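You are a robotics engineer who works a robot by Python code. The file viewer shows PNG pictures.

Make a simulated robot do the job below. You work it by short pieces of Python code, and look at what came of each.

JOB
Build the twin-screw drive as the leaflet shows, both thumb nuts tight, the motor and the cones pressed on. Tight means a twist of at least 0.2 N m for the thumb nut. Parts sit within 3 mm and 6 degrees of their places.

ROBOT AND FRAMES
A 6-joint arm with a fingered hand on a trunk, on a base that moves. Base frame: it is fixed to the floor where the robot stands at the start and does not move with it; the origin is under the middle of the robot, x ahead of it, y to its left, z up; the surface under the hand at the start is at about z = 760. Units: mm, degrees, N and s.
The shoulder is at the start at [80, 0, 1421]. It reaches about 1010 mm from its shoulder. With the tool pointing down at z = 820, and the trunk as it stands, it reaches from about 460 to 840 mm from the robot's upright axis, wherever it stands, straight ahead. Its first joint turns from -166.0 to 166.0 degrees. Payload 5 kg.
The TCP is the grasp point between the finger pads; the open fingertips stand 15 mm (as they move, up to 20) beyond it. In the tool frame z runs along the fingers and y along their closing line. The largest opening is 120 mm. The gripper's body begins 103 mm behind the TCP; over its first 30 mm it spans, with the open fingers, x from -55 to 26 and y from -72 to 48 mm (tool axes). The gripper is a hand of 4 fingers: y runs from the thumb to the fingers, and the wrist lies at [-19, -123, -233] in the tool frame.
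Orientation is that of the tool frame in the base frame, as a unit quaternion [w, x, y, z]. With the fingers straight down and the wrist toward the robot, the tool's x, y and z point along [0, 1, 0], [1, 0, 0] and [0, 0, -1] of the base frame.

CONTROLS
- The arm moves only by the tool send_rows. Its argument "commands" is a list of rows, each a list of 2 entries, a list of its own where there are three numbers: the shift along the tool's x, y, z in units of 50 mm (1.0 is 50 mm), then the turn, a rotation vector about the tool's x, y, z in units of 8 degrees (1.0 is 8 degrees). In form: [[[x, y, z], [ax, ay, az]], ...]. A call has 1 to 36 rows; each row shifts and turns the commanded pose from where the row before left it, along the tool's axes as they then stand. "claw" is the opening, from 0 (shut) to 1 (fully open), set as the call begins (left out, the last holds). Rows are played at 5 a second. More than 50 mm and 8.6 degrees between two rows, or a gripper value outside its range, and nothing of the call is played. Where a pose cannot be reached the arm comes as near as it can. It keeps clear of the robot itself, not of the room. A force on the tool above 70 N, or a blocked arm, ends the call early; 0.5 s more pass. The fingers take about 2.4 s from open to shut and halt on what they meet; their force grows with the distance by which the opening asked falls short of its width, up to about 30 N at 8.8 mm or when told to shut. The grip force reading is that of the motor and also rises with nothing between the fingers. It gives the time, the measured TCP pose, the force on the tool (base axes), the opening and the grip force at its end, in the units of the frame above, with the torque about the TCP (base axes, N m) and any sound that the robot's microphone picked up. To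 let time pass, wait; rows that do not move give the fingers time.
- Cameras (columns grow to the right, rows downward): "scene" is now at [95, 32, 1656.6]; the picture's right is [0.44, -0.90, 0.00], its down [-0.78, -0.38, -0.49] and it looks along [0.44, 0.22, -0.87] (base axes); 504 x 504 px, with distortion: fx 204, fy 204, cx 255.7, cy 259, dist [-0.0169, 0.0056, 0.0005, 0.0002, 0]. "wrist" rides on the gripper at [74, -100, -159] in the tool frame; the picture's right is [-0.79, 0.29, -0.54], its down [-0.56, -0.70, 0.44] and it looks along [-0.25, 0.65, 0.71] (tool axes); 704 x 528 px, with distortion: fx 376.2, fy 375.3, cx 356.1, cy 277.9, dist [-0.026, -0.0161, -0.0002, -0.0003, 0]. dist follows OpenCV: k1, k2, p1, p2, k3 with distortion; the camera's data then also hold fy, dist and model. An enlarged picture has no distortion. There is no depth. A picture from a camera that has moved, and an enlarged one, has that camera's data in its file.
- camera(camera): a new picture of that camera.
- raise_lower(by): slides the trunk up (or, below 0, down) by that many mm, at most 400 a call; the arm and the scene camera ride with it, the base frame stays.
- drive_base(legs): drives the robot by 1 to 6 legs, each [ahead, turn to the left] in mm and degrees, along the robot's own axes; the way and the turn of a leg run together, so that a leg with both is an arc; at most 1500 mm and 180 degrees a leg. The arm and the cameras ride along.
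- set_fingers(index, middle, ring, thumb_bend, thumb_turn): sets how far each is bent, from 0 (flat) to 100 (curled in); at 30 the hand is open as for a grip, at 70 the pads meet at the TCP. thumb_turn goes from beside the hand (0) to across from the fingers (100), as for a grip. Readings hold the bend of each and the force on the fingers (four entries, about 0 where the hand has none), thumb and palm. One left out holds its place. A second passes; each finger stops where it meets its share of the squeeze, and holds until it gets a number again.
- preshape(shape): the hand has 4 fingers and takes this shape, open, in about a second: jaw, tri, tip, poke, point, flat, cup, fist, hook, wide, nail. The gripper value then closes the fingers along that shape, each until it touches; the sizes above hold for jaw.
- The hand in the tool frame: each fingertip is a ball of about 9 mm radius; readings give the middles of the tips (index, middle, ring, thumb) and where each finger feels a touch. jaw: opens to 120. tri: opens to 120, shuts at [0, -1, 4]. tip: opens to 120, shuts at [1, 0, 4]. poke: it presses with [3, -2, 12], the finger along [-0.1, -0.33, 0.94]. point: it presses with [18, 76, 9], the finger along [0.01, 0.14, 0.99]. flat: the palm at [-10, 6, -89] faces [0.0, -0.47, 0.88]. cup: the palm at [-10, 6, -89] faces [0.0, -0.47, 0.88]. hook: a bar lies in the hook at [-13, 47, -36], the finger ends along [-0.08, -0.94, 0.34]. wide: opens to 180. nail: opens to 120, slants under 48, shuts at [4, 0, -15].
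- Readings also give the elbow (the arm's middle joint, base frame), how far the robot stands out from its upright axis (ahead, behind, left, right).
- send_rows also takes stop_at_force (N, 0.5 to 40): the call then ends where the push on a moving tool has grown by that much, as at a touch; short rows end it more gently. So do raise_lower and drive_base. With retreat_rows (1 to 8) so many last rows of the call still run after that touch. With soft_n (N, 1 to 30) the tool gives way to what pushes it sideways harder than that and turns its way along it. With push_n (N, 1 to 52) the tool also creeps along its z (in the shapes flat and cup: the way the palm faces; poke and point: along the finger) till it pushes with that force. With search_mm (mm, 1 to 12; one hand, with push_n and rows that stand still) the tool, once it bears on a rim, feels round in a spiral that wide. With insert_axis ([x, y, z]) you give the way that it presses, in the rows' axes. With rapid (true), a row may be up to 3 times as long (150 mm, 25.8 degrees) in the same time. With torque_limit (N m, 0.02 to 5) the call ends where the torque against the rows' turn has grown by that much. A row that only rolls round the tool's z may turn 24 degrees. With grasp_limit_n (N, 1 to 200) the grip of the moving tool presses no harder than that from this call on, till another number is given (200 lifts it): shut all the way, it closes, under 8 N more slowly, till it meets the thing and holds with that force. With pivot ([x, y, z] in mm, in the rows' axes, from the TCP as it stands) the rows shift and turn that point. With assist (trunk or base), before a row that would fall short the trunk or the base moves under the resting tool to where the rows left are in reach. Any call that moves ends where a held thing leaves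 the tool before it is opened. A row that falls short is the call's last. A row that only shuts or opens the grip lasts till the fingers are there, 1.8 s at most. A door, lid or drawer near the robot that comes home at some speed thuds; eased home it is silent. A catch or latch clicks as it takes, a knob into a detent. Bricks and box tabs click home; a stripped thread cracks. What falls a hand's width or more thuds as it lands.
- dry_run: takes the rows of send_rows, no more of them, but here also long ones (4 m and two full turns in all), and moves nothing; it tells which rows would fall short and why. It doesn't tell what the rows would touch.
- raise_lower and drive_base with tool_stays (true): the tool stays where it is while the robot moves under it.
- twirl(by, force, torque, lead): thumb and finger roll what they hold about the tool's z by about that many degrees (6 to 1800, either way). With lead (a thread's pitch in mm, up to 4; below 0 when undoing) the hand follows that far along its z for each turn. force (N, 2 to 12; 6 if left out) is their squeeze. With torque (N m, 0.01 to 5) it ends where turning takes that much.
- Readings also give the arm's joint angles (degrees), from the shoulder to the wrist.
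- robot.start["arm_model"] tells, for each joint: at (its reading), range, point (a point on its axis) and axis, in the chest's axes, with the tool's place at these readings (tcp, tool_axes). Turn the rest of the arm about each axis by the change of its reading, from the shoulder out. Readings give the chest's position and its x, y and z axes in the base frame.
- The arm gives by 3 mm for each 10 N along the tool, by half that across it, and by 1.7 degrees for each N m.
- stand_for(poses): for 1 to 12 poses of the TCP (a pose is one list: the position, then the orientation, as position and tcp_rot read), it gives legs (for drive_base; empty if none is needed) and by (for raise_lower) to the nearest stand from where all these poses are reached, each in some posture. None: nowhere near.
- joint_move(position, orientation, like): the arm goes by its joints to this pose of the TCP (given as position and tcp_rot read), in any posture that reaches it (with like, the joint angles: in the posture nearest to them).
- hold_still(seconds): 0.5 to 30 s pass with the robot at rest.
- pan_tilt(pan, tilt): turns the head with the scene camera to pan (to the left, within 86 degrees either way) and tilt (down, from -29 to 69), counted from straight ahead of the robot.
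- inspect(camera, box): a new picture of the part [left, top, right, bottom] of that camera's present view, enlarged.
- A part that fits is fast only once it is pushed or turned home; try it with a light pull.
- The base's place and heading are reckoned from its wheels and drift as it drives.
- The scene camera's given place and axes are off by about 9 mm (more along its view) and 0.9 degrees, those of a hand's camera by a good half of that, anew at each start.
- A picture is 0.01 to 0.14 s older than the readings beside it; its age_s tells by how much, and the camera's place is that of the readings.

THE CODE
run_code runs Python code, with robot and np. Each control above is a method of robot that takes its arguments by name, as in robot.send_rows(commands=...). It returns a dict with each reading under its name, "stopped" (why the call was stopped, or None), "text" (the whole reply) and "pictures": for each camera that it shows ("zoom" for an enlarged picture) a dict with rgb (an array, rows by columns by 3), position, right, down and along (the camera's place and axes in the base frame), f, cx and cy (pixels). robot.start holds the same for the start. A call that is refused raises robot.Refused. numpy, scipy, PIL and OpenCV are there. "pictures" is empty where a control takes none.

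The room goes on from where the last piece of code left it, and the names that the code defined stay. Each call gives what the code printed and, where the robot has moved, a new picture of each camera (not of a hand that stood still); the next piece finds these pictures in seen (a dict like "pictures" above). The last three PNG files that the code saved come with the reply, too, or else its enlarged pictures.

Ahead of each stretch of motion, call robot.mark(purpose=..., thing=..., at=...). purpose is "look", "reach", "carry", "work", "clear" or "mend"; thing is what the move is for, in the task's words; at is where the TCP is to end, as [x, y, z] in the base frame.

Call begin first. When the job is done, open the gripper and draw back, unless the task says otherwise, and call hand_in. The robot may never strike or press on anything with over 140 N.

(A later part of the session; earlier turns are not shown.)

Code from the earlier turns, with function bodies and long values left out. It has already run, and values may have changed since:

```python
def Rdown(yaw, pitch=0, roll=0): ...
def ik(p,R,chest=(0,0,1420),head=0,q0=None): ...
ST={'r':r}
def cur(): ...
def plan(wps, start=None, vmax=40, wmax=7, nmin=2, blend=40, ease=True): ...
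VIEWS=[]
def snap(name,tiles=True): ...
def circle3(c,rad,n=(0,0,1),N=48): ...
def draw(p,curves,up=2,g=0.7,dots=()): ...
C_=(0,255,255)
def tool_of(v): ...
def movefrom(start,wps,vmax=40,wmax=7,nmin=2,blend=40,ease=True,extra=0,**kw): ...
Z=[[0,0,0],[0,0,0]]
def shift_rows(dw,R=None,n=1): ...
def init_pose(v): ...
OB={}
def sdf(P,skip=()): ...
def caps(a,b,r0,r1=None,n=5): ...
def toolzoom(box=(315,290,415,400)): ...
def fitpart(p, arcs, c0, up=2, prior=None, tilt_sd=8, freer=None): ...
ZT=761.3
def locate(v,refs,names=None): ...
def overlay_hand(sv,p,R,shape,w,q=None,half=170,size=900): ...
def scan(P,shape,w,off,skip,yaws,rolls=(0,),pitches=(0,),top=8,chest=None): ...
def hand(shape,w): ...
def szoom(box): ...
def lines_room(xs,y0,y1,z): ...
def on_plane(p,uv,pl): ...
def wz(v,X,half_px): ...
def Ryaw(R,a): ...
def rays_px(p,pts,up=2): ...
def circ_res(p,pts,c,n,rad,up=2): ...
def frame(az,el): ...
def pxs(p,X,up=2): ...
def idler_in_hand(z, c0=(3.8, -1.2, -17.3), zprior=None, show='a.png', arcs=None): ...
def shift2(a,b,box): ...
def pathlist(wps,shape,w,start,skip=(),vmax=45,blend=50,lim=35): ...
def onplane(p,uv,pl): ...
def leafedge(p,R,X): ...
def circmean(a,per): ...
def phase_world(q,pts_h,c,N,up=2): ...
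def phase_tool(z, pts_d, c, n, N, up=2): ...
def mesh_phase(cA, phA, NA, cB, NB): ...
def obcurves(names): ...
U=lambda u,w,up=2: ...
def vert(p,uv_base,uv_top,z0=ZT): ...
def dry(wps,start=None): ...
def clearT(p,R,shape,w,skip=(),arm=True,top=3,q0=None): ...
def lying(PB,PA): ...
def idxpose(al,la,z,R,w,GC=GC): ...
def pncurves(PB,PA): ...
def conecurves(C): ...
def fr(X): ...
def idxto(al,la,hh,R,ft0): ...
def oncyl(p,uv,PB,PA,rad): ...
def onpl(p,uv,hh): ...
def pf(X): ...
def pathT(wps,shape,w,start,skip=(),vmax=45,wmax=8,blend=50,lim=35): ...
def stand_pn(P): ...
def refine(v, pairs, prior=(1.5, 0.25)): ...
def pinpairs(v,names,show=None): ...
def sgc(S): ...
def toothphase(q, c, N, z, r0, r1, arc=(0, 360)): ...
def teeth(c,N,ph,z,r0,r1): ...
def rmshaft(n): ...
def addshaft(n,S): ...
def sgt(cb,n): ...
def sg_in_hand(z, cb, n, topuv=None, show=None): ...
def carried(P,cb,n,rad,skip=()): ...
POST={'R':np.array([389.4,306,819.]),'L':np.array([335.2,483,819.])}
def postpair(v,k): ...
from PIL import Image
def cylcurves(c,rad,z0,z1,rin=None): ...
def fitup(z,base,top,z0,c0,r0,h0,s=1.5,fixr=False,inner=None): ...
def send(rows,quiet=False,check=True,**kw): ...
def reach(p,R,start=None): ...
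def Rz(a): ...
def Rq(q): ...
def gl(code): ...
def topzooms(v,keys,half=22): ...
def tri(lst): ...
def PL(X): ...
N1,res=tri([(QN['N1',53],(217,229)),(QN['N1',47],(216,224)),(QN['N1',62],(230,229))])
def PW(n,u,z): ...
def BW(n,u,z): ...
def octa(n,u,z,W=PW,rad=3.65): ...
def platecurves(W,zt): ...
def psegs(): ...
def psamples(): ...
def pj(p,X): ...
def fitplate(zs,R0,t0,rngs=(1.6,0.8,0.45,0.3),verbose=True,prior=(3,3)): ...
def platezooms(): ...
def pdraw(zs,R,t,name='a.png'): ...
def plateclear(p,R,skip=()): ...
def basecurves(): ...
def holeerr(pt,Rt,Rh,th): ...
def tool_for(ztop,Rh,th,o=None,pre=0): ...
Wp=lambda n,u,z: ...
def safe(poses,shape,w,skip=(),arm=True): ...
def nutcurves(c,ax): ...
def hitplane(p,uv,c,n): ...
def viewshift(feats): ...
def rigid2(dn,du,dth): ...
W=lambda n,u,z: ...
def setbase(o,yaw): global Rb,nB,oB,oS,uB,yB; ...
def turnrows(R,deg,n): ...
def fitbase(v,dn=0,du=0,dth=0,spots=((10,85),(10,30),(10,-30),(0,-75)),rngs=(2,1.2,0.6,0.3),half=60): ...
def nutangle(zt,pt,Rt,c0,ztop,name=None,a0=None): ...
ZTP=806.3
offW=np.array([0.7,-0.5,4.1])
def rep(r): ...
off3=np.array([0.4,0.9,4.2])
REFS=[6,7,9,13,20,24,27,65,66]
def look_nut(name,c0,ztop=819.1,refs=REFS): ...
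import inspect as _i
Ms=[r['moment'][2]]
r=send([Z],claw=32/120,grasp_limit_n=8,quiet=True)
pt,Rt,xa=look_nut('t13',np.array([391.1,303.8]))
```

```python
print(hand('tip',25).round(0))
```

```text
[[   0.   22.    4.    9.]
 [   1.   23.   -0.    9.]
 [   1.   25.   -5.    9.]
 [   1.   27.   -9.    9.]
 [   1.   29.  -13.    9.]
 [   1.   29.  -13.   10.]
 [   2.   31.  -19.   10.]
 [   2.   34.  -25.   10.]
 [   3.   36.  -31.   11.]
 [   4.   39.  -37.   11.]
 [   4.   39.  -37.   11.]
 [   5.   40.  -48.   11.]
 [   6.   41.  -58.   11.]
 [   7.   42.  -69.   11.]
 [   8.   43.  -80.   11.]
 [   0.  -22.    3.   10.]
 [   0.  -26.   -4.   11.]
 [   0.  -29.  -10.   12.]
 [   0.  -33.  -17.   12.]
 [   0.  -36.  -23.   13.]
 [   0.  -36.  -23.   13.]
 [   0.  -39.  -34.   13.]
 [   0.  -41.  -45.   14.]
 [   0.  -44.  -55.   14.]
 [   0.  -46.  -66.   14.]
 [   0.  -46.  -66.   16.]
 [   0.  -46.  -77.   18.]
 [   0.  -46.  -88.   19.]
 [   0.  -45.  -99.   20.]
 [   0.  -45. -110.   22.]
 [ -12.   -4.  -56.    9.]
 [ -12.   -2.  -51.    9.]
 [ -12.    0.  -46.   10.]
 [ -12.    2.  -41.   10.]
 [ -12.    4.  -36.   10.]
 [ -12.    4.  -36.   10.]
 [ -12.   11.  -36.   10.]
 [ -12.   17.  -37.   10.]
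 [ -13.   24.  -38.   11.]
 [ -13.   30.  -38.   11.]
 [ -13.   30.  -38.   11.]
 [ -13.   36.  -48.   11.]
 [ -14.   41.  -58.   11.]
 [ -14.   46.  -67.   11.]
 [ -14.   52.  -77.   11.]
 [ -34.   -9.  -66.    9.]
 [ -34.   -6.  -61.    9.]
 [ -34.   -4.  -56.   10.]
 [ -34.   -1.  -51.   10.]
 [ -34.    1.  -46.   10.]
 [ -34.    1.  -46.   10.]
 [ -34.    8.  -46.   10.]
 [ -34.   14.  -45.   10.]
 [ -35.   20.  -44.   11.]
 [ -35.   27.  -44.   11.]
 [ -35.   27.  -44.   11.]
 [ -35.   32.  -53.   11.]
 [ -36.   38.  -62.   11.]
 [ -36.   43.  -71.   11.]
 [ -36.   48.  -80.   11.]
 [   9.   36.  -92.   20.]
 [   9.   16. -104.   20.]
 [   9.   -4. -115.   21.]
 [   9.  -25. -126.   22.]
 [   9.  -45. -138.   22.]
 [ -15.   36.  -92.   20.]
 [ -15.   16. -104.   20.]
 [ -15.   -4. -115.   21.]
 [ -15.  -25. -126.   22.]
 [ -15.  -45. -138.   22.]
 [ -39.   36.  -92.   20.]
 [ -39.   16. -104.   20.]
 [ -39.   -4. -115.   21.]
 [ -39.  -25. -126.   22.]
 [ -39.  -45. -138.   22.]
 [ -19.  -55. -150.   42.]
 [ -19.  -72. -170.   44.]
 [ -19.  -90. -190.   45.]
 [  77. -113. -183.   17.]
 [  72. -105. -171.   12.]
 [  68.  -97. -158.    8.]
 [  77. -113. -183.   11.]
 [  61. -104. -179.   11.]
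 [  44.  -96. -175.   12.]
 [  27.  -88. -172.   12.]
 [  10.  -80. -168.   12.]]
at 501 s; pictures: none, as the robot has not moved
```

```python
_hand_old=hand
def hand(shape,w):
    if shape!='tri': return _hand_old(shape,w)
    S=_hand_old('tip',w).copy(); u=np.clip(w/120,0,1)
    for i0,xt,xp,xk,yk,zk in ((0,11.5,10,8,43,-80),(30,-11,-12.5,-14,45,-77)):
        ti=np.array([xt,w/2+9,4.5]); dip=ti+[0,10-13*u,-17-1*u]; pip=np.array([xp,33+28*u,-37])
        S[i0:i0+15]=np.vstack([caps(ti,dip,9),caps(dip,pip,9.5,11),caps(pip,(xk,yk,zk),11)])
    return S
OB['nutR']=('c',np.array([391.2,303.9]),12.8,819.1,806)
PL=np.r_[POST['L'][:2],817.2]
def shcl(P,R,shape,w,off,name='shL'):
    p=P-R@off; S=hand(shape,w); d=sdf(S[:,:3]@R.T+p)[name]-S[:,3]; return round(float(d.min()),1),int(d.argmin())
for shape,off,w in (('tri',off3,27),('tip',offW,27)):
  for pi,ro in ((0,0),(2,0),(0,-5),(0,-8),(5,-5),(-5,-5),(-5,0)):
    print(shape,pi,ro,[(y,shcl(PL,Rdown(y,pi,ro),shape,w,off)[0]) for y in (25,30,35,40,45,50,55,60,65,70,75,80,85)])
for ch in (1301,1421,1560):
    print(ch,[(y,round(ik(PL,Rdown(y),(130,1.3,ch),q0=np.array(ST['r']['joint angles']))[1]),) for y in (30,60,90,110,130,150,170,190)])
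```

```text
tri 0 0 [(25, -1.2), (30, -0.7), (35, 0.8), (40, 2.8), (45, 4.8), (50, 7.2), (55, 9.9), (60, 12.6), (65, 14.4), (70, 11.1), (75, 7.6), (80, 3.9), (85, 0.1)]
tri 2 0 [(25, -1.5), (30, -1.5), (35, -0.6), (40, 1.1), (45, 2.8), (50, 5.0), (55, 7.6), (60, 10.4), (65, 13.0), (70, 11.2), (75, 7.7), (80, 4.1), (85, 0.3)]
tri 0 -5 [(25, 3.7), (30, 4.4), (35, 5.4), (40, 6.7), (45, 8.3), (50, 10.2), (55, 12.0), (60, 14.1), (65, 16.3), (70, 13.5), (75, 10.2), (80, 6.9), (85, 3.6)]
tri 0 -8 [(25, 6.3), (30, 7.2), (35, 8.2), (40, 9.4), (45, 10.6), (50, 12.1), (55, 13.8), (60, 15.5), (65, 17.3), (70, 14.7), (75, 11.6), (80, 8.3), (85, 5.0)]
tri 5 -5 [(25, 2.5), (30, 2.8), (35, 3.0), (40, 3.3), (45, 4.2), (50, 5.6), (55, 7.0), (60, 8.7), (65, 10.7), (70, 12.9), (75, 9.9), (80, 6.4), (85, 2.9)]
tri -5 -5 [(25, 5.5), (30, 7.1), (35, 8.7), (40, 10.6), (45, 12.7), (50, 15.0), (55, 17.2), (60, 19.5), (65, 16.9), (70, 13.8), (75, 10.7), (80, 7.6), (85, 4.6)]
tri -5 0 [(25, 0.7), (30, 2.6), (35, 4.9), (40, 7.3), (45, 9.9), (50, 12.6), (55, 15.4), (60, 17.2), (65, 14.0), (70, 10.6), (75, 7.3), (80, 4.0), (85, 0.7)]
tip 0 0 [(25, -1.2), (30, -0.2), (35, 1.6), (40, 3.6), (45, 5.8), (50, 8.4), (55, 11.1), (60, 13.8), (65, 14.0), (70, 10.6), (75, 7.1), (80, 3.5), (85, -0.3)]
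tip 2 0 [(25, -1.6), (30, -1.3), (35, 0.1), (40, 1.9), (45, 3.8), (50, 6.2), (55, 8.9), (60, 11.5), (65, 14.1), (70, 10.8), (75, 7.3), (80, 3.6), (85, -0.1)]
tip 0 -5 [(25, 3.8), (30, 4.9), (35, 6.0), (40, 7.4), (45, 9.2), (50, 11.2), (55, 13.1), (60, 15.3), (65, 16.3), (70, 13.2), (75, 10.0), (80, 6.8), (85, 3.7)]
tip 0 -8 [(25, 6.6), (30, 7.5), (35, 8.7), (40, 10.1), (45, 11.4), (50, 13.1), (55, 14.9), (60, 16.6), (65, 17.4), (70, 14.5), (75, 11.4), (80, 8.2), (85, 5.1)]
tip 5 -5 [(25, 2.5), (30, 2.8), (35, 3.3), (40, 3.8), (45, 5.0), (50, 6.5), (55, 8.0), (60, 9.9), (65, 12.0), (70, 13.0), (75, 9.6), (80, 6.2), (85, 2.9)]
tip -5 -5 [(25, 6.0), (30, 7.6), (35, 9.5), (40, 11.5), (45, 13.8), (50, 16.1), (55, 18.3), (60, 19.4), (65, 16.5), (70, 13.6), (75, 10.6), (80, 7.7), (85, 4.9)]
tip -5 0 [(25, 1.2), (30, 3.4), (35, 5.9), (40, 8.3), (45, 11.0), (50, 13.8), (55, 16.7), (60, 16.7), (65, 13.5), (70, 10.3), (75, 7.1), (80, 3.9), (85, 0.7)]
1301 [(30, 0), (60, 0), (90, 0), (110, 0), (130, 0), (150, 0), (170, 18), (190, 199)]
1421 [(30, 0), (60, 0), (90, 0), (110, 0), (130, 0), (150, 0), (170, 0), (190, 166)]
1560 [(30, 0), (60, 0), (90, 0), (110, 0), (130, 0), (150, 0), (170, 0), (190, 132)]
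at 501 s; pictures: none, as the robot has not moved
```

```python
pt_,Rt_=np.array([388.9,306.0,822.0]),Rt
RN=Rdown(60,2,0); pN=np.r_[N1[:2],ZT+11.0]-RN@offW
print('pick',pN,clearT(pN,RN,'tip',36,skip=('nut1',)))
wps=[(pt_+[0,0,55],Rz(8)@Rt_),(np.array([440,370,900.]),Rdown(35,2,0)),(np.array([470,520,865.]),RN)]
P=pathT(wps,'tri',32,(pt_,Rt_),skip=('nutR','top','postR'),lim=25)
print(clearT(wps[-1][0],RN,'tip',120),clearT(wps[-1][0],RN,'tri',120))
for dz in (0,15,30,50):
    for back in (0,10,20):
        p=pN+[0,0,dz]-RN[:,1]*back; print(dz,back,clearT(p,RN,'tip',40,skip=('nut1',),top=2)[0])
```

```text
pick [526.69 614.07 776.41] ([('table', 0.7, 15), ('leaf1', 10.5, 0), ('rack', 27.9, 17)], 'q=[-61.  27.  78.  -1. -66.   1.] err=0')
3 [403. 324. 883.] [('shR', 19.4, 15), ('base', 91.8, 15)] q=[ -74.   -3.  140.  -33. -110.   37.] err=0
4 [419. 344. 891.] [('shR', 13.2, 15), ('pns', 92.5, 0)] q=[ -70.   -1.  139.  -27. -106.   29.] err=0
5 [434. 367. 895.] [('shR', 24.8, 15), ('pns', 90.5, 15)] q=[ -66.    2.  137.  -21. -103.   22.] err=0
rows 10 max dq 9.0
([('top', 59.7, 15), ('shL', 70.9, 19), ('pns', 71.7, 15)], 'q=[-62.  17. 110.  -1. -88.   2.] err=0') ([('top', 59.7, 15), ('shL', 70.9, 19), ('pns', 71.7, 15)], 'q=[-62.  17. 110.  -1. -88.   2.] err=0')
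0 0 [('table', 0.7, 15), ('leaf1', 9.3, 0)]
0 10 [('table', 0.3, 15), ('leaf1', 15.4, 0)]
0 20 [('table', -0.0, 15), ('rack', 13.4, 16)]
15 0 [('table', 15.7, 15), ('leaf1', 16.8, 0)]
15 10 [('table', 15.3, 15), ('leaf1', 22.8, 0)]
15 20 [('table', 15.0, 15), ('rack', 19.9, 15)]
30 0 [('leaf1', 24.2, 0), ('table', 30.7, 15)]
30 10 [('table', 30.3, 15), ('leaf1', 30.3, 0)]
30 20 [('table', 30.0, 15), ('rack', 30.2, 15)]
50 0 [('leaf1', 34.2, 0), ('table', 50.7, 15)]
50 10 [('leaf1', 40.3, 0), ('table', 50.3, 15)]
50 20 [('leaf1', 46.4, 0), ('rack', 47.1, 15)]
at 501 s; pictures: none, as the robot has not moved
```

```python
pm=np.array([488,548,845.])
wps=[(pt_+[3,0,70],Rz(6)@Rt_),(np.array([445,375,912.]),Rdown(35,2,0)),(pm,RN)]
P=pathT(wps,'tri',32,(pt_,Rt_),skip=('nutR','top','postR'),lim=28)
c=clearT(pm,RN,'tip',120)[0]; print(c)
s=safe(P[2:],'tri',32); print(s)
if c[0][1]>20 and s[1]>12:
    robot.mark(purpose='reach',thing='left thumb nut',at=[float(x) for x in pN])
    r=movefrom((pt_,Rt_),wps,vmax=45,wmax=8,blend=50,quiet=True)
    r=robot.preshape(shape='tip'); ST['r']=r; print(cur()[0],r['grip_width'],r['fingertips'])
    v=snap('n1a'); locate(v,REFS); pt,Rt=tool_of(v); print(pt)
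```

```text
3 [402. 319. 895.] [('shR', 25.9, 15), ('sleeve1', 103.2, 15)] q=[ -75.   -2.  141.  -37. -114.   39.] err=0
4 [418. 340. 902.] [('shR', 20.3, 15), ('pns', 103.1, 0)] q=[ -71.    1.  140.  -30. -110.   31.] err=0
rows 11 max dq 9.0
[('motor', 50.0, 15), ('blk2', 57.8, 15), ('nut1', 60.4, 0)]
('shR', 20.3, 15)
[490.8 544.3 841.9] 107.8 [[1.2, 68.4, 2.9], [-11.8, -4.7, -51.0], [-32.9, -7.7, -64.7], [0.1, -68.4, 1.8]]
reg n 72 inl 66 med 0.05 [-0.68 -1.54  0.33  0.13  0.13 -0.13]
[490.   543.08 842.69]
at 506 s; pictures: scene, wrist, 2416_zoom.png, 2417_zoom.png, 2418_zoom.png
```

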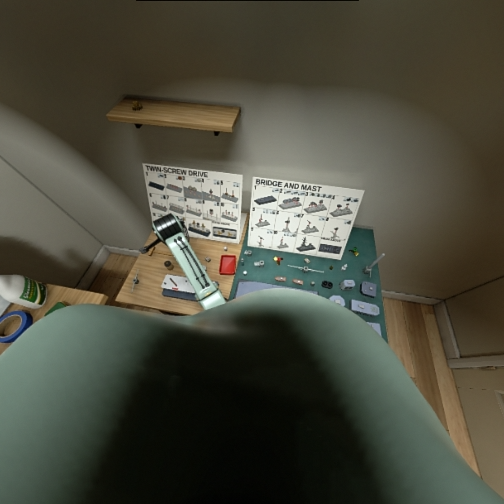

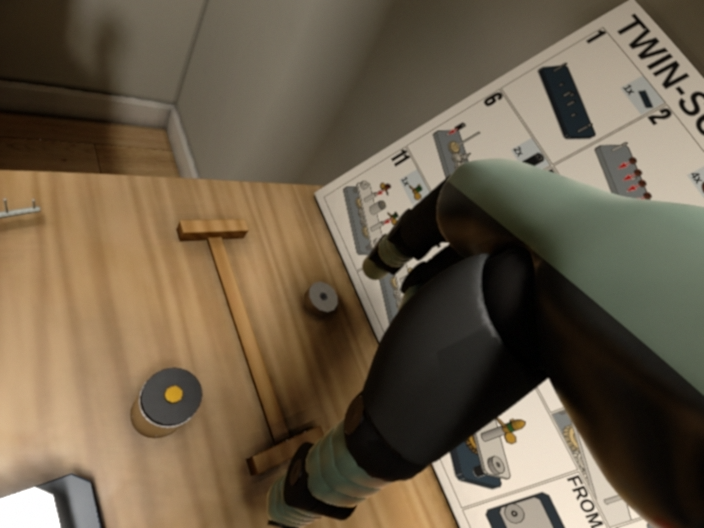

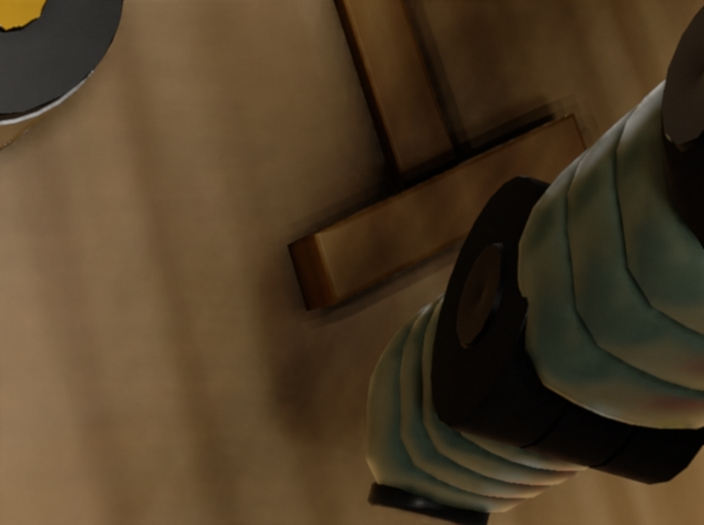

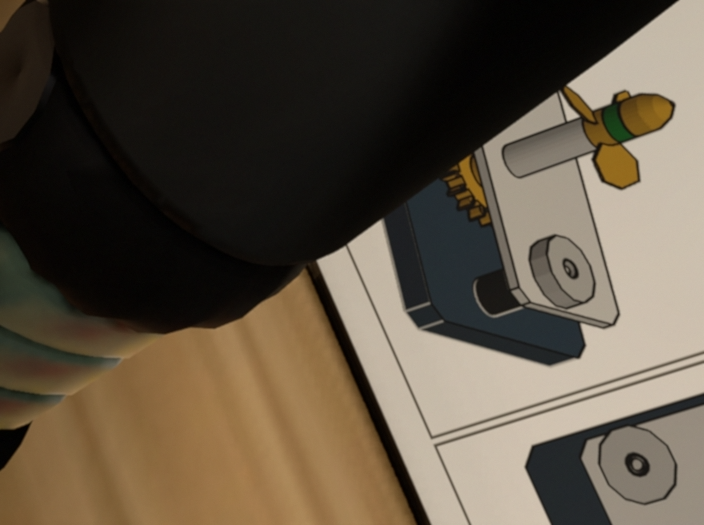

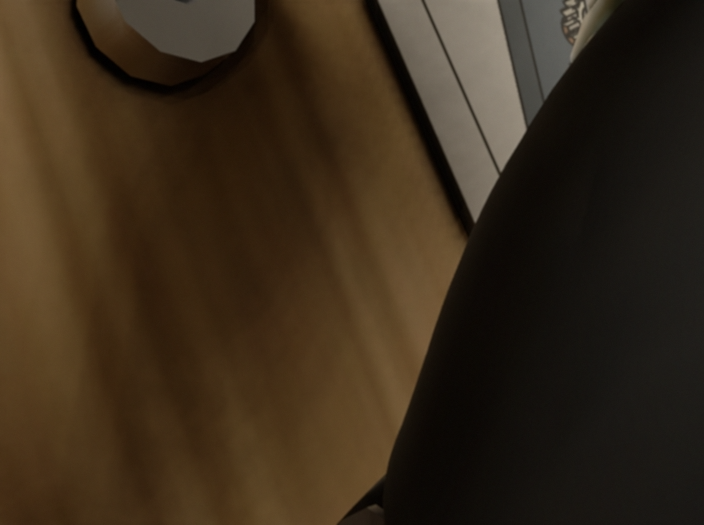

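```python
z1=toolzoom((290,270,354,334)); xa,ia=nutangle(z1,pt,Rt,N1[:2],774.2)
Image.fromarray(ia).save('a.png')
print(np.degrees(np.arctan2(Rt[1,1],Rt[0,1])), Rt[:,2])
```

```text
nut [525.86 613.76] vertex az mod30 5.8 score 0.212
59.84150749540411 [ 0.02  0.03 -1.  ]
at 508 s; pictures: a.png
```

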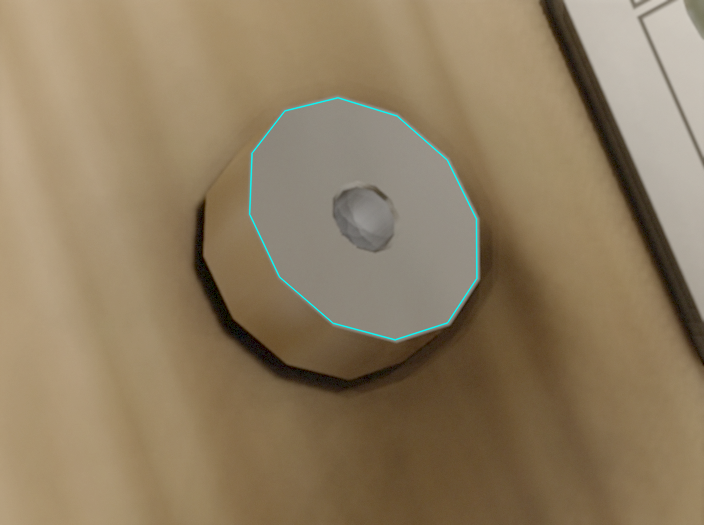

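```python
N1=np.array([525.86,613.76,774.2])
RN=Rdown(50.8,2,0); pN=np.r_[N1[:2],ZT+11.0]-RN@offW
print(pN,clearT(pN,RN,'tip',35,skip=('nut1',)))
ph=pN+[0,0,17]
wps=[(ph+[-8,-12,20],RN),(ph,RN)]
P=plan(wps,(pt,Rt),16,6,2,20,True)
ws=np.maximum(35,118-np.arange(len(P))*0.2*45)
print([(round(w),clearT(p,R,'tip',w,top=1)[0][0][:2]) for (p,R),w in zip(P,ws)])
```

```text
[526.63 613.59 776.41] ([('table', 0.8, 15), ('leaf1', 8.6, 0), ('rack', 24.8, 17)], 'q=[-63.  27.  78.  -9. -67.  13.] err=0')
[(118, ('motor', 52.3)), (109, ('motor', 47.3)), (100, ('motor', 40.9)), (91, ('motor', 38.2)), (82, ('rack', 37.2)), (73, ('leaf1', 28.3)), (64, ('leaf1', 19.2)), (55, ('leaf1', 14.2)), (46, ('leaf1', 13.2))]
at 508 s; pictures: none, as the robot has not moved
```

```python
r=movefrom((pt,Rt),wps,vmax=12,wmax=6,blend=20,claw=35/120,stop_at_force=None,quiet=True) if False else movefrom((pt,Rt),wps,vmax=12,wmax=6,blend=20,claw=35/120,quiet=True)
print(cur()[0],r['grip_width'],r['fingertips'],r['ft_force'])
v=snap('n1b'); locate(v,REFS); pt,Rt=tool_of(v); print(pt,ph)
z1=toolzoom((295,305,395,395)); xa,ia=nutangle(z1,pt,Rt,N1[:2],774.2)
Image.fromarray(ia).save('a.png')
```

```text
[528.4 614.9 793.7] 36.3 [[0.8, 26.2, 4.6], [-10.8, -4.1, -55.8], [-32.9, -7.7, -64.7], [0.0, -27.8, 2.6]] [0.2, -1.4, 0.0]
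reg n 38 inl 37 med 0.07 [-1.81 -1.15 -0.92  0.06  0.29  0.04]
[528.41 614.06 793.53] [526.63 613.59 793.41]
nut [525.79 614.59] vertex az mod30 5.0 score 0.214
at 513 s; pictures: scene, wrist, a.png
```

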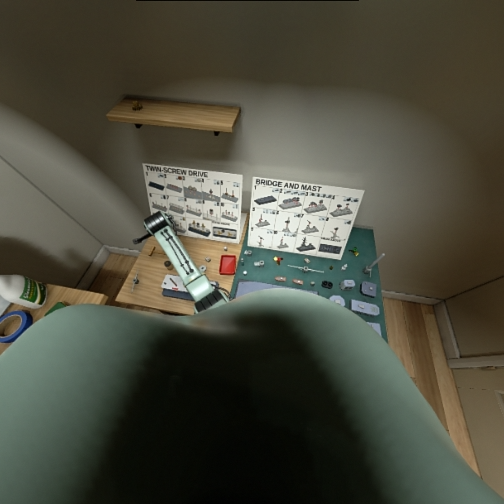

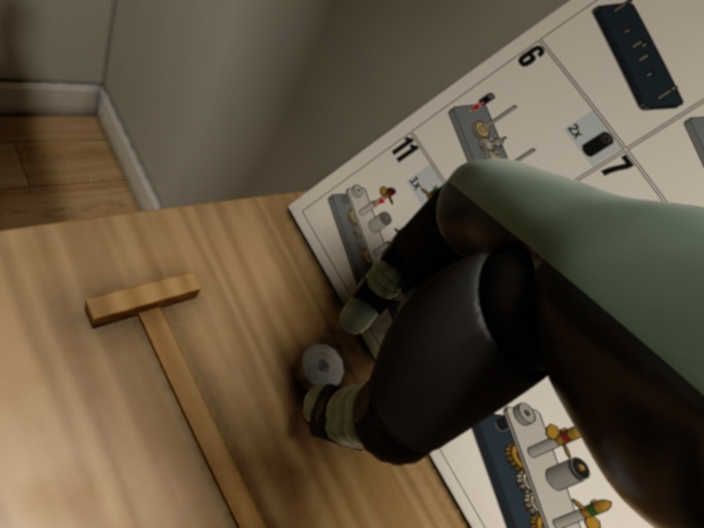

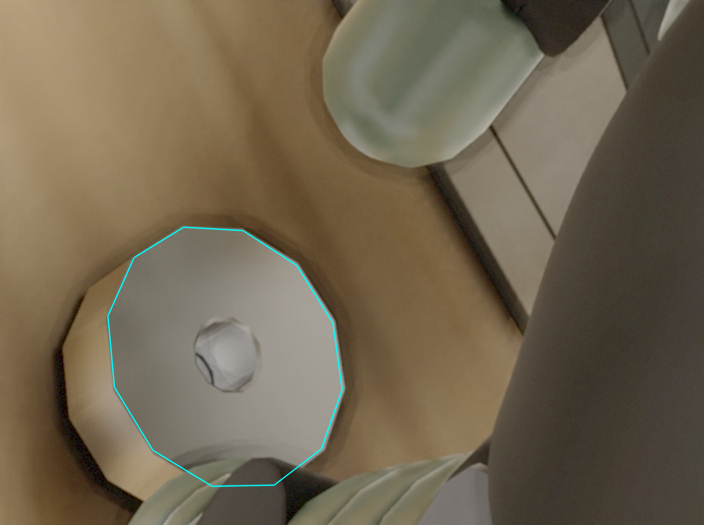

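```python
pN=np.r_[xa[0],xa[1]-0.2,ZT+11.2]-Rt@offW; d=pN-pt; print(d)
r=send(shift_rows([d[0],d[1],-6],Rt,1)+shift_rows([0,0,d[2]+6],Rt,3),stop_at_force=3,quiet=True); print(r['stopped'],cur()[0],r['ft_force'])
v=snap('n1c'); locate(v,REFS); pt,Rt=tool_of(v); print(pt,pN)
z1=toolzoom((295,305,395,395)); xa,ia=nutangle(z1,pt,Rt,N1[:2],774.2); print(Rt.T@(np.r_[xa[:2],ZT+11]-pt))
Image.fromarray(ia).save('a.png')
```

```text
[ -1.86   0.18 -16.91]
None [526.9 615.4 777.2] [-0.7, 0.4, 0.2]
reg n 34 inl 32 med 0.06 [-1.32 -0.53 -1.69  0.18  0.53  0.08]
[526.79 615.09 776.23] [526.55 614.24 776.62]
nut [525.64 614.76] vertex az mod30 5.8 score 0.23
[ 0.7  -1.13  3.88]
at 514 s; pictures: scene, wrist, a.png
```

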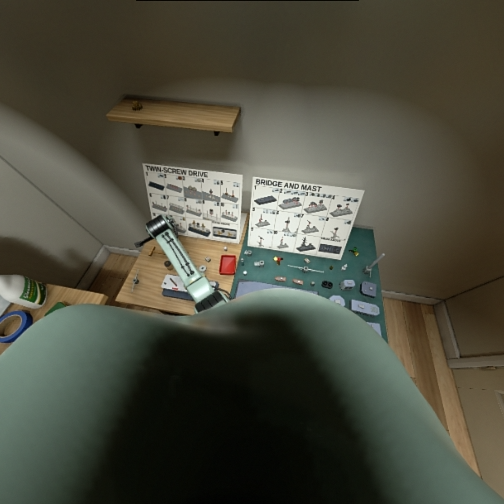

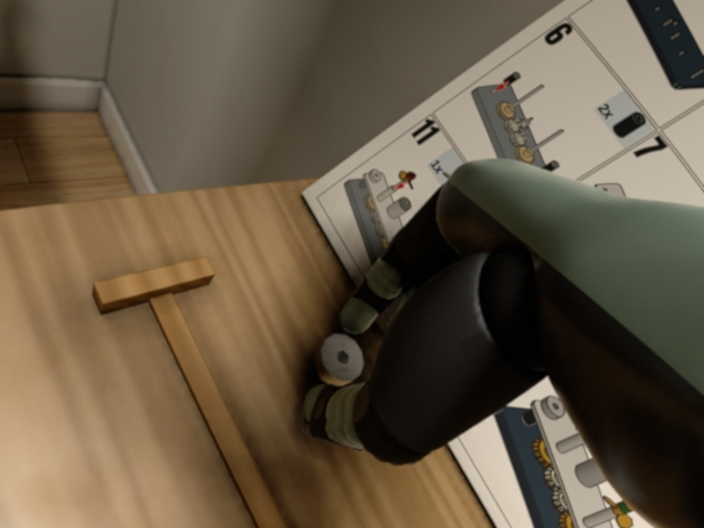

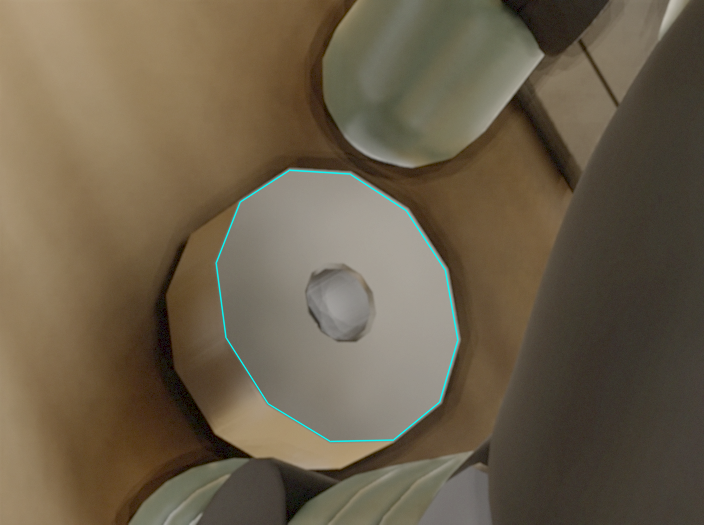

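```python
r=send([[[0,0,0.4/50],[0,0,0]],Z,Z,Z],claw=0,grasp_limit_n=8,quiet=True); rep(r)
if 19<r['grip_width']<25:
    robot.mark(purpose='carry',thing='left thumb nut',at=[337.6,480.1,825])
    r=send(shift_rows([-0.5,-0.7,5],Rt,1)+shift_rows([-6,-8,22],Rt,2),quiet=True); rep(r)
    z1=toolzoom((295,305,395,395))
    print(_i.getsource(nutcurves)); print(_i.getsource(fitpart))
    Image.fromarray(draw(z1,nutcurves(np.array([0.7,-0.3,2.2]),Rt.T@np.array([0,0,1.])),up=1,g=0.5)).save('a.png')
```

```text
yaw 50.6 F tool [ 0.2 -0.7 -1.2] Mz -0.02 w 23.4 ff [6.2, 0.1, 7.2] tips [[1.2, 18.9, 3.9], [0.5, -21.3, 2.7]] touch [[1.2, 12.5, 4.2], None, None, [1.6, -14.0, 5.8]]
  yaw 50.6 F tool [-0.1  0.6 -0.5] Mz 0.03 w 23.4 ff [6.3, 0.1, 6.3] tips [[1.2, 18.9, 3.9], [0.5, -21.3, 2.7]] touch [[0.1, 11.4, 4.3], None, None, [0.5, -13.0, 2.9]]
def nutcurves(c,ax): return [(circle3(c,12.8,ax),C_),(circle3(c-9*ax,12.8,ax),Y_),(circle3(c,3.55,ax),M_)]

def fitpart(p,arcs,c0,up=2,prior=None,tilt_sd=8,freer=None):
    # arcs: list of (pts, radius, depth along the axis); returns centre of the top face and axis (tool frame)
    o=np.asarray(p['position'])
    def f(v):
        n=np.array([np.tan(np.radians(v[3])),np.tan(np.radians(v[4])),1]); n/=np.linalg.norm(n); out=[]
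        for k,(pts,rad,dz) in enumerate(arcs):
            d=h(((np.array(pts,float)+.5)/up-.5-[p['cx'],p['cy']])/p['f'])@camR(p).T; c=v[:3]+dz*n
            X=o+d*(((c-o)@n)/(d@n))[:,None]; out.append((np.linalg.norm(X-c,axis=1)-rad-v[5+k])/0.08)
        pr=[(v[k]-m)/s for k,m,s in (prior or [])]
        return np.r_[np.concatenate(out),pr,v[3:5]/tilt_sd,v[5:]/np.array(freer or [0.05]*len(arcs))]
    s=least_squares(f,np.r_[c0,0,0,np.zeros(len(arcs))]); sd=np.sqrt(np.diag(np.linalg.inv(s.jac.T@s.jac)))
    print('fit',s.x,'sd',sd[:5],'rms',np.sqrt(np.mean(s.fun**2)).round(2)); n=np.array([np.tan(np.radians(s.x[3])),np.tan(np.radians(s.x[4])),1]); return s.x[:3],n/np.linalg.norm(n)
at 517 s; pictures: scene, wrist, a.png
```

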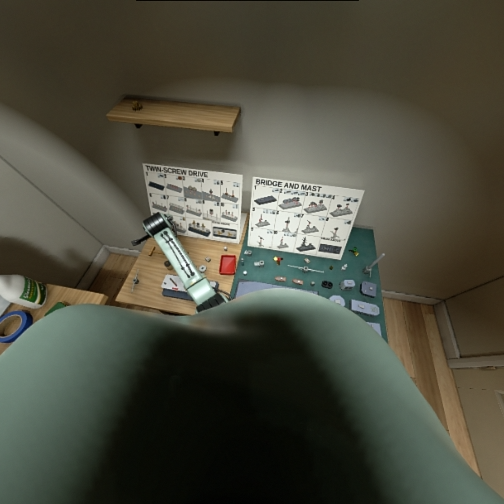

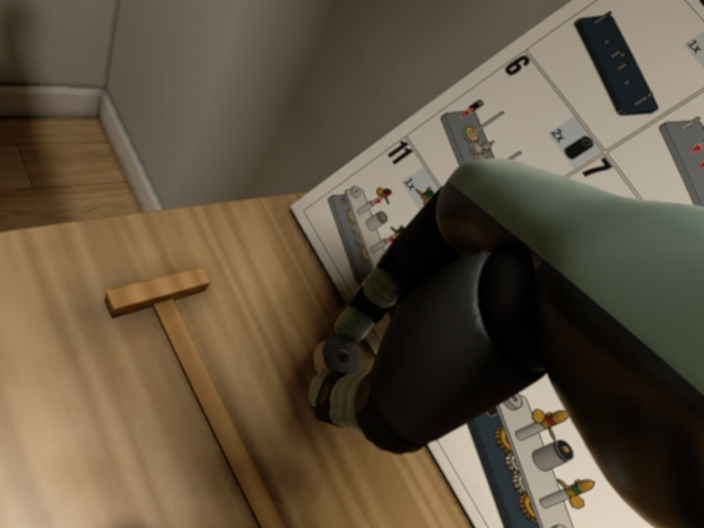

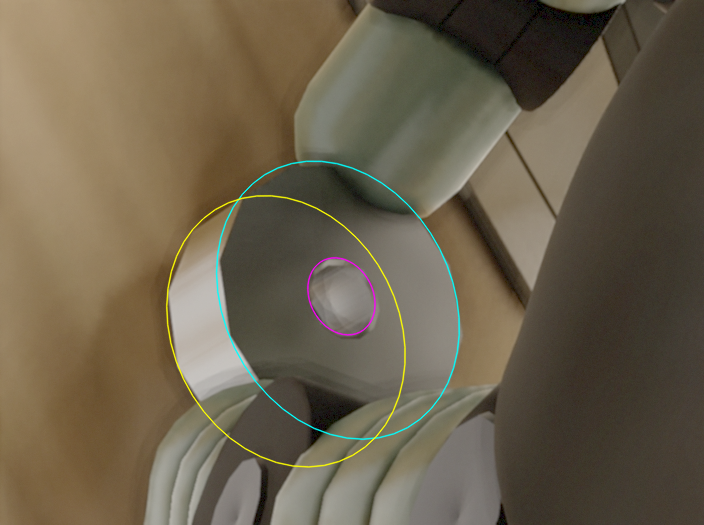

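```python
z2=toolzoom((305,325,375,385))
axN=Rt.T@np.array([0,0,1.])
Image.fromarray(draw(z2,nutcurves(np.array([0.62,-0.35,2.25]),axN),up=2,g=0.5)).save('a.png')
cN=np.array([0.62,-0.35,2.25])
OB.pop('nut1',None)
v=snap('n1d'); locate(v,REFS); pt,Rt=tool_of(v); print(pt,cur()[0])
RL=Rz(58-50.6)@Rt
pH=np.r_[POST['L'][:2],818.2+13+4]-RL@cN
wps=[(np.array([480,590,850.]),Rz(3)@Rt),(pH+[25,55,10],RL),(pH+[0,0,3],RL)]
P=pathT(wps,'tip',23,(pt,Rt),skip=('postL',),vmax=35,lim=25)
```

```text
reg n 39 inl 38 med 0.05 [-1.03 -1.08 -0.21  0.04  0.29 -0.03]
[519.6  605.56 802.76] [520.2 607.  802.5]
8 [351. 508. 844.] [('top', 22.0, 15), ('shL', 27.4, 22)] q=[-77.   8. 118. -12. -89.  15.] err=0
9 [343. 489. 842.] [('shL', 19.2, 21), ('top', 19.7, 15)] q=[-78.   6. 121. -13. -89.  16.] err=0
10 [338. 480. 840.] [('top', 18.5, 15), ('shL', 18.5, 49)] q=[-78.   4. 122. -13. -89.  16.] err=0
rows 10 max dq 5.0
at 517 s; pictures: a.png
```

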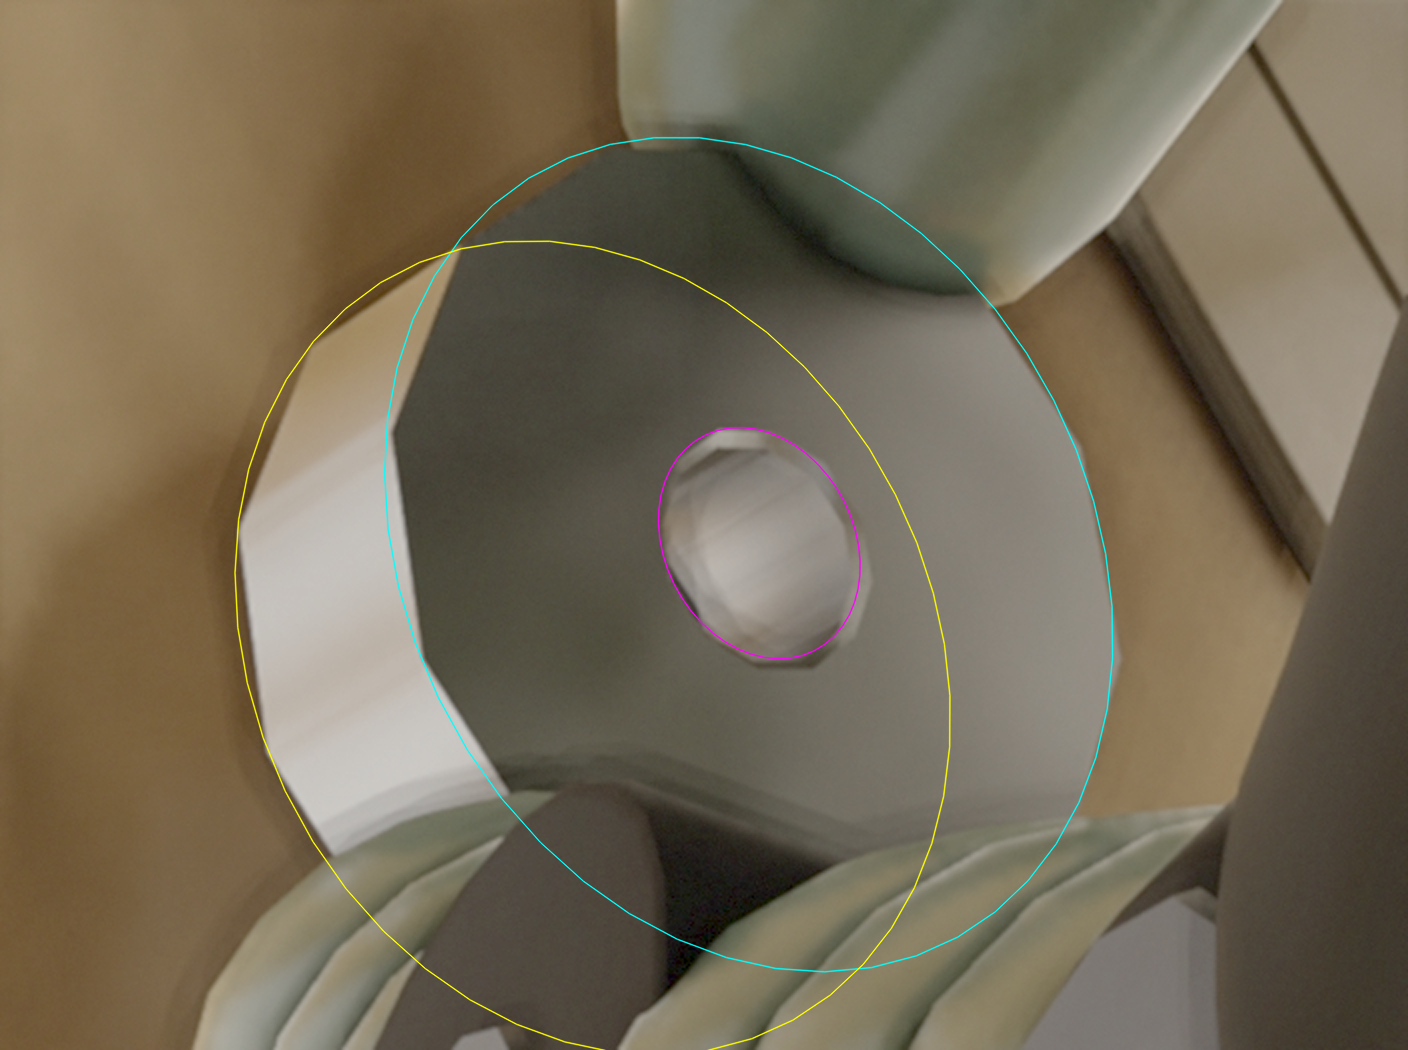

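```python
cN,axf=fitpart(z2,[([(461,246),(393,433),(423,657),(1121,657),(1081,445)],12.8,0),([(313,345),(239,526),(266,748)],12.8,9)],cN,up=2,prior=[(2,2.25,0.4)],tilt_sd=3)
print(cN,axf,-axN)
pH=np.r_[POST['L'][:2],818.2+13+4]-RL@cN
pS=pH+[5,14,8]
wps=[(np.array([480,590,852.]),Rz(3)@Rt),(pH+[28,58,12],RL),(pS,RL)]
r=movefrom((pt,Rt),wps,vmax=35,wmax=8,blend=50,quiet=True); rep(r)
v=snap('n1e'); locate(v,REFS); pt,Rt=tool_of(v); print(pt,cur()[0],pS)
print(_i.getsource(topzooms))
```

```text
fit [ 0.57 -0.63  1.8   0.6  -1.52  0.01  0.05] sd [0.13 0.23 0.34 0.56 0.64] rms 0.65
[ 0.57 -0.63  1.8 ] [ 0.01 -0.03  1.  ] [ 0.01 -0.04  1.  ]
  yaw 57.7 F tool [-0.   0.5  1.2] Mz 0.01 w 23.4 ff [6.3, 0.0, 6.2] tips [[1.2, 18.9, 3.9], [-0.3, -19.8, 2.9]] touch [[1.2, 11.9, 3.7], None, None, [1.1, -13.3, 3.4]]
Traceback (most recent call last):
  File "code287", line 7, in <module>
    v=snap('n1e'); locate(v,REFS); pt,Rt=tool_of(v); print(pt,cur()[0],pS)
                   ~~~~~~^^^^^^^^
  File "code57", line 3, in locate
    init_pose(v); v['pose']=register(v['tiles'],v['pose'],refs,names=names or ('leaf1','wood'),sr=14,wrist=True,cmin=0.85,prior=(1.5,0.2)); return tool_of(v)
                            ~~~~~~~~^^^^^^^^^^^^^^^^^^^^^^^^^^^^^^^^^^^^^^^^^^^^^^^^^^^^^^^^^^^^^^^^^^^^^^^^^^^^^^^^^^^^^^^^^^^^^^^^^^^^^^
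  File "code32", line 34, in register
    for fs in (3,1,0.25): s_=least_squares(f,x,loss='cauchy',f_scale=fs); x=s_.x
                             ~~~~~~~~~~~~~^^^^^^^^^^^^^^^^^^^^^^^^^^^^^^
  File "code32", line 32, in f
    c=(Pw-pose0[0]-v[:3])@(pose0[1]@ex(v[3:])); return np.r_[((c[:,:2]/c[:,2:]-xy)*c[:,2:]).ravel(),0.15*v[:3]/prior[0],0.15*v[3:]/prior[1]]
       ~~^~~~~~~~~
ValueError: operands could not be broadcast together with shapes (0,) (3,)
at 519 s; pictures: scene, wrist, 2491_zoom.png, 2492_zoom.png, 2493_zoom.png
```

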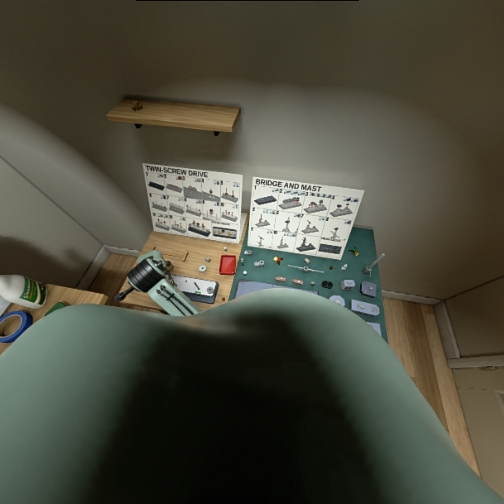

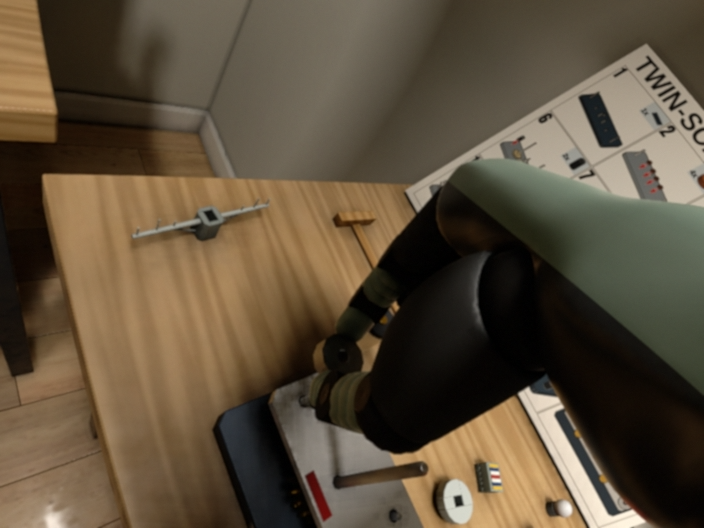

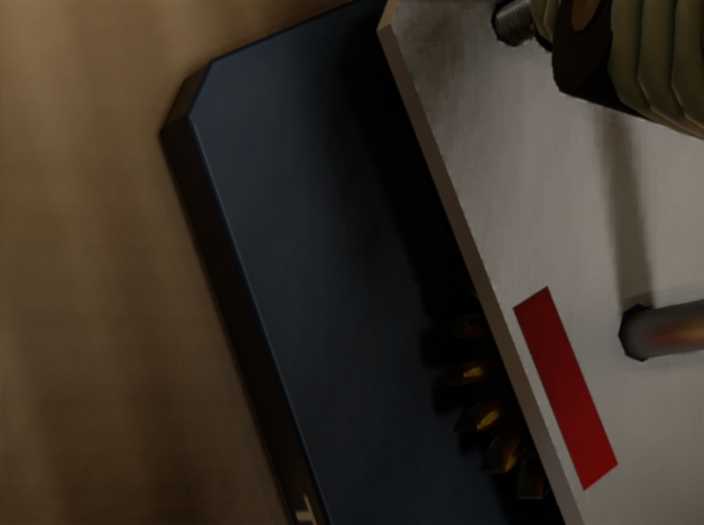

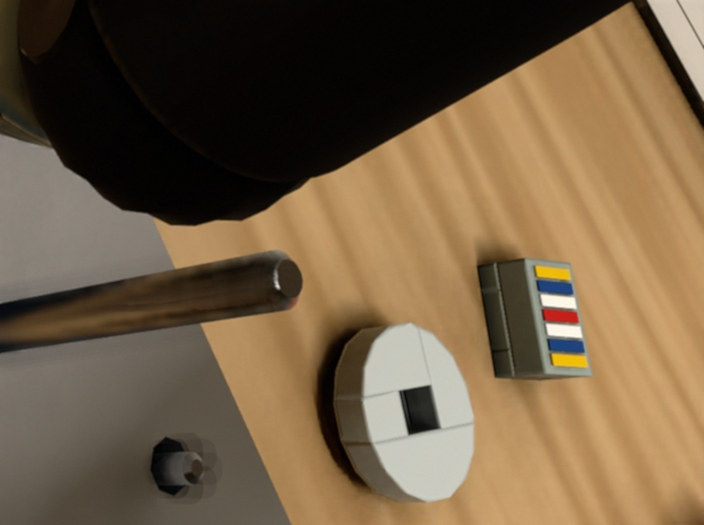

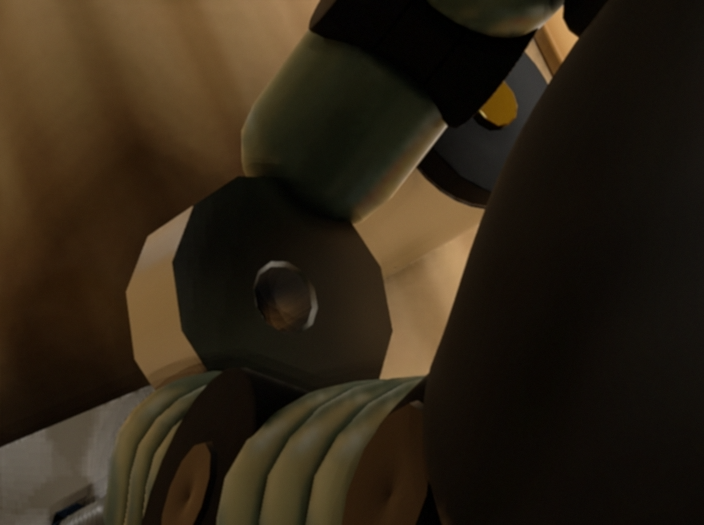

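```python
v=VIEWS[-1]; init_pose(v); pt,Rt=tool_of(v); print(pt,cur()[0])
try:
    locate(v,[i for i in range(len(VIEWS)-1) if VIEWS[i]['name'] in('n1a','s2_over','s2_in','s1_over','s1_in','tp_over','tp_on','tp_seat','n2_over')]+[3,4,8,10,11,12])
except Exception as e: print('no',e); init_pose(v)
pt,Rt=tool_of(v); print(pt)
R_,t_,yaw=fitbase(v,spots=((-10,92),(-12,55),(20,20),(20,45)),half=45,rngs=(3,2,1.2,0.6,0.3))
Wf=lambda n,u,z:t_+R_@np.array([n,u,z-806.5])
z=wz(v,BW(0,65,ZTP),100)
cv=platecurves(Wf,806.5)+[(circle3(Wf(0,45.8,876.2),1.7,np.array([0,0,1.])),C_),(circle3(Wf(0,91.55,818.2),2.0,np.array([0,0,1.])),C_)]
Image.fromarray(draw(z,cv,up=2,g=0.5)).save('a.png')
print(Wf(0,91.55,818.2),POST['L'])
```

```text
[343.52 495.15 846.08] [343.5 494.6 845.9]
reg n 10 inl 7 med 0.12 [ 0.31 -3.27  1.14  0.14 -0.01 -0.06]
[343.84 492.33 847.37]
plate fit n 180 med 0.035 {np.str_('b'): (28, 0.04), np.str_('shL'): (41, 0.07), np.str_('postL'): (20, 0.09), np.str_('o'): (71, 0.01), np.str_('pn'): (20, 0.05)} d rot [ 0.03 -0.05  0.03] d t [ 0.54 -1.67 -0.09]
centre [364.86 390.84 806.41] yaw 16.97 tilt [0.05 0.01]
[338.13 478.4  818.13] [337.65 480.09 818.2 ]
at 519 s; pictures: a.png
```

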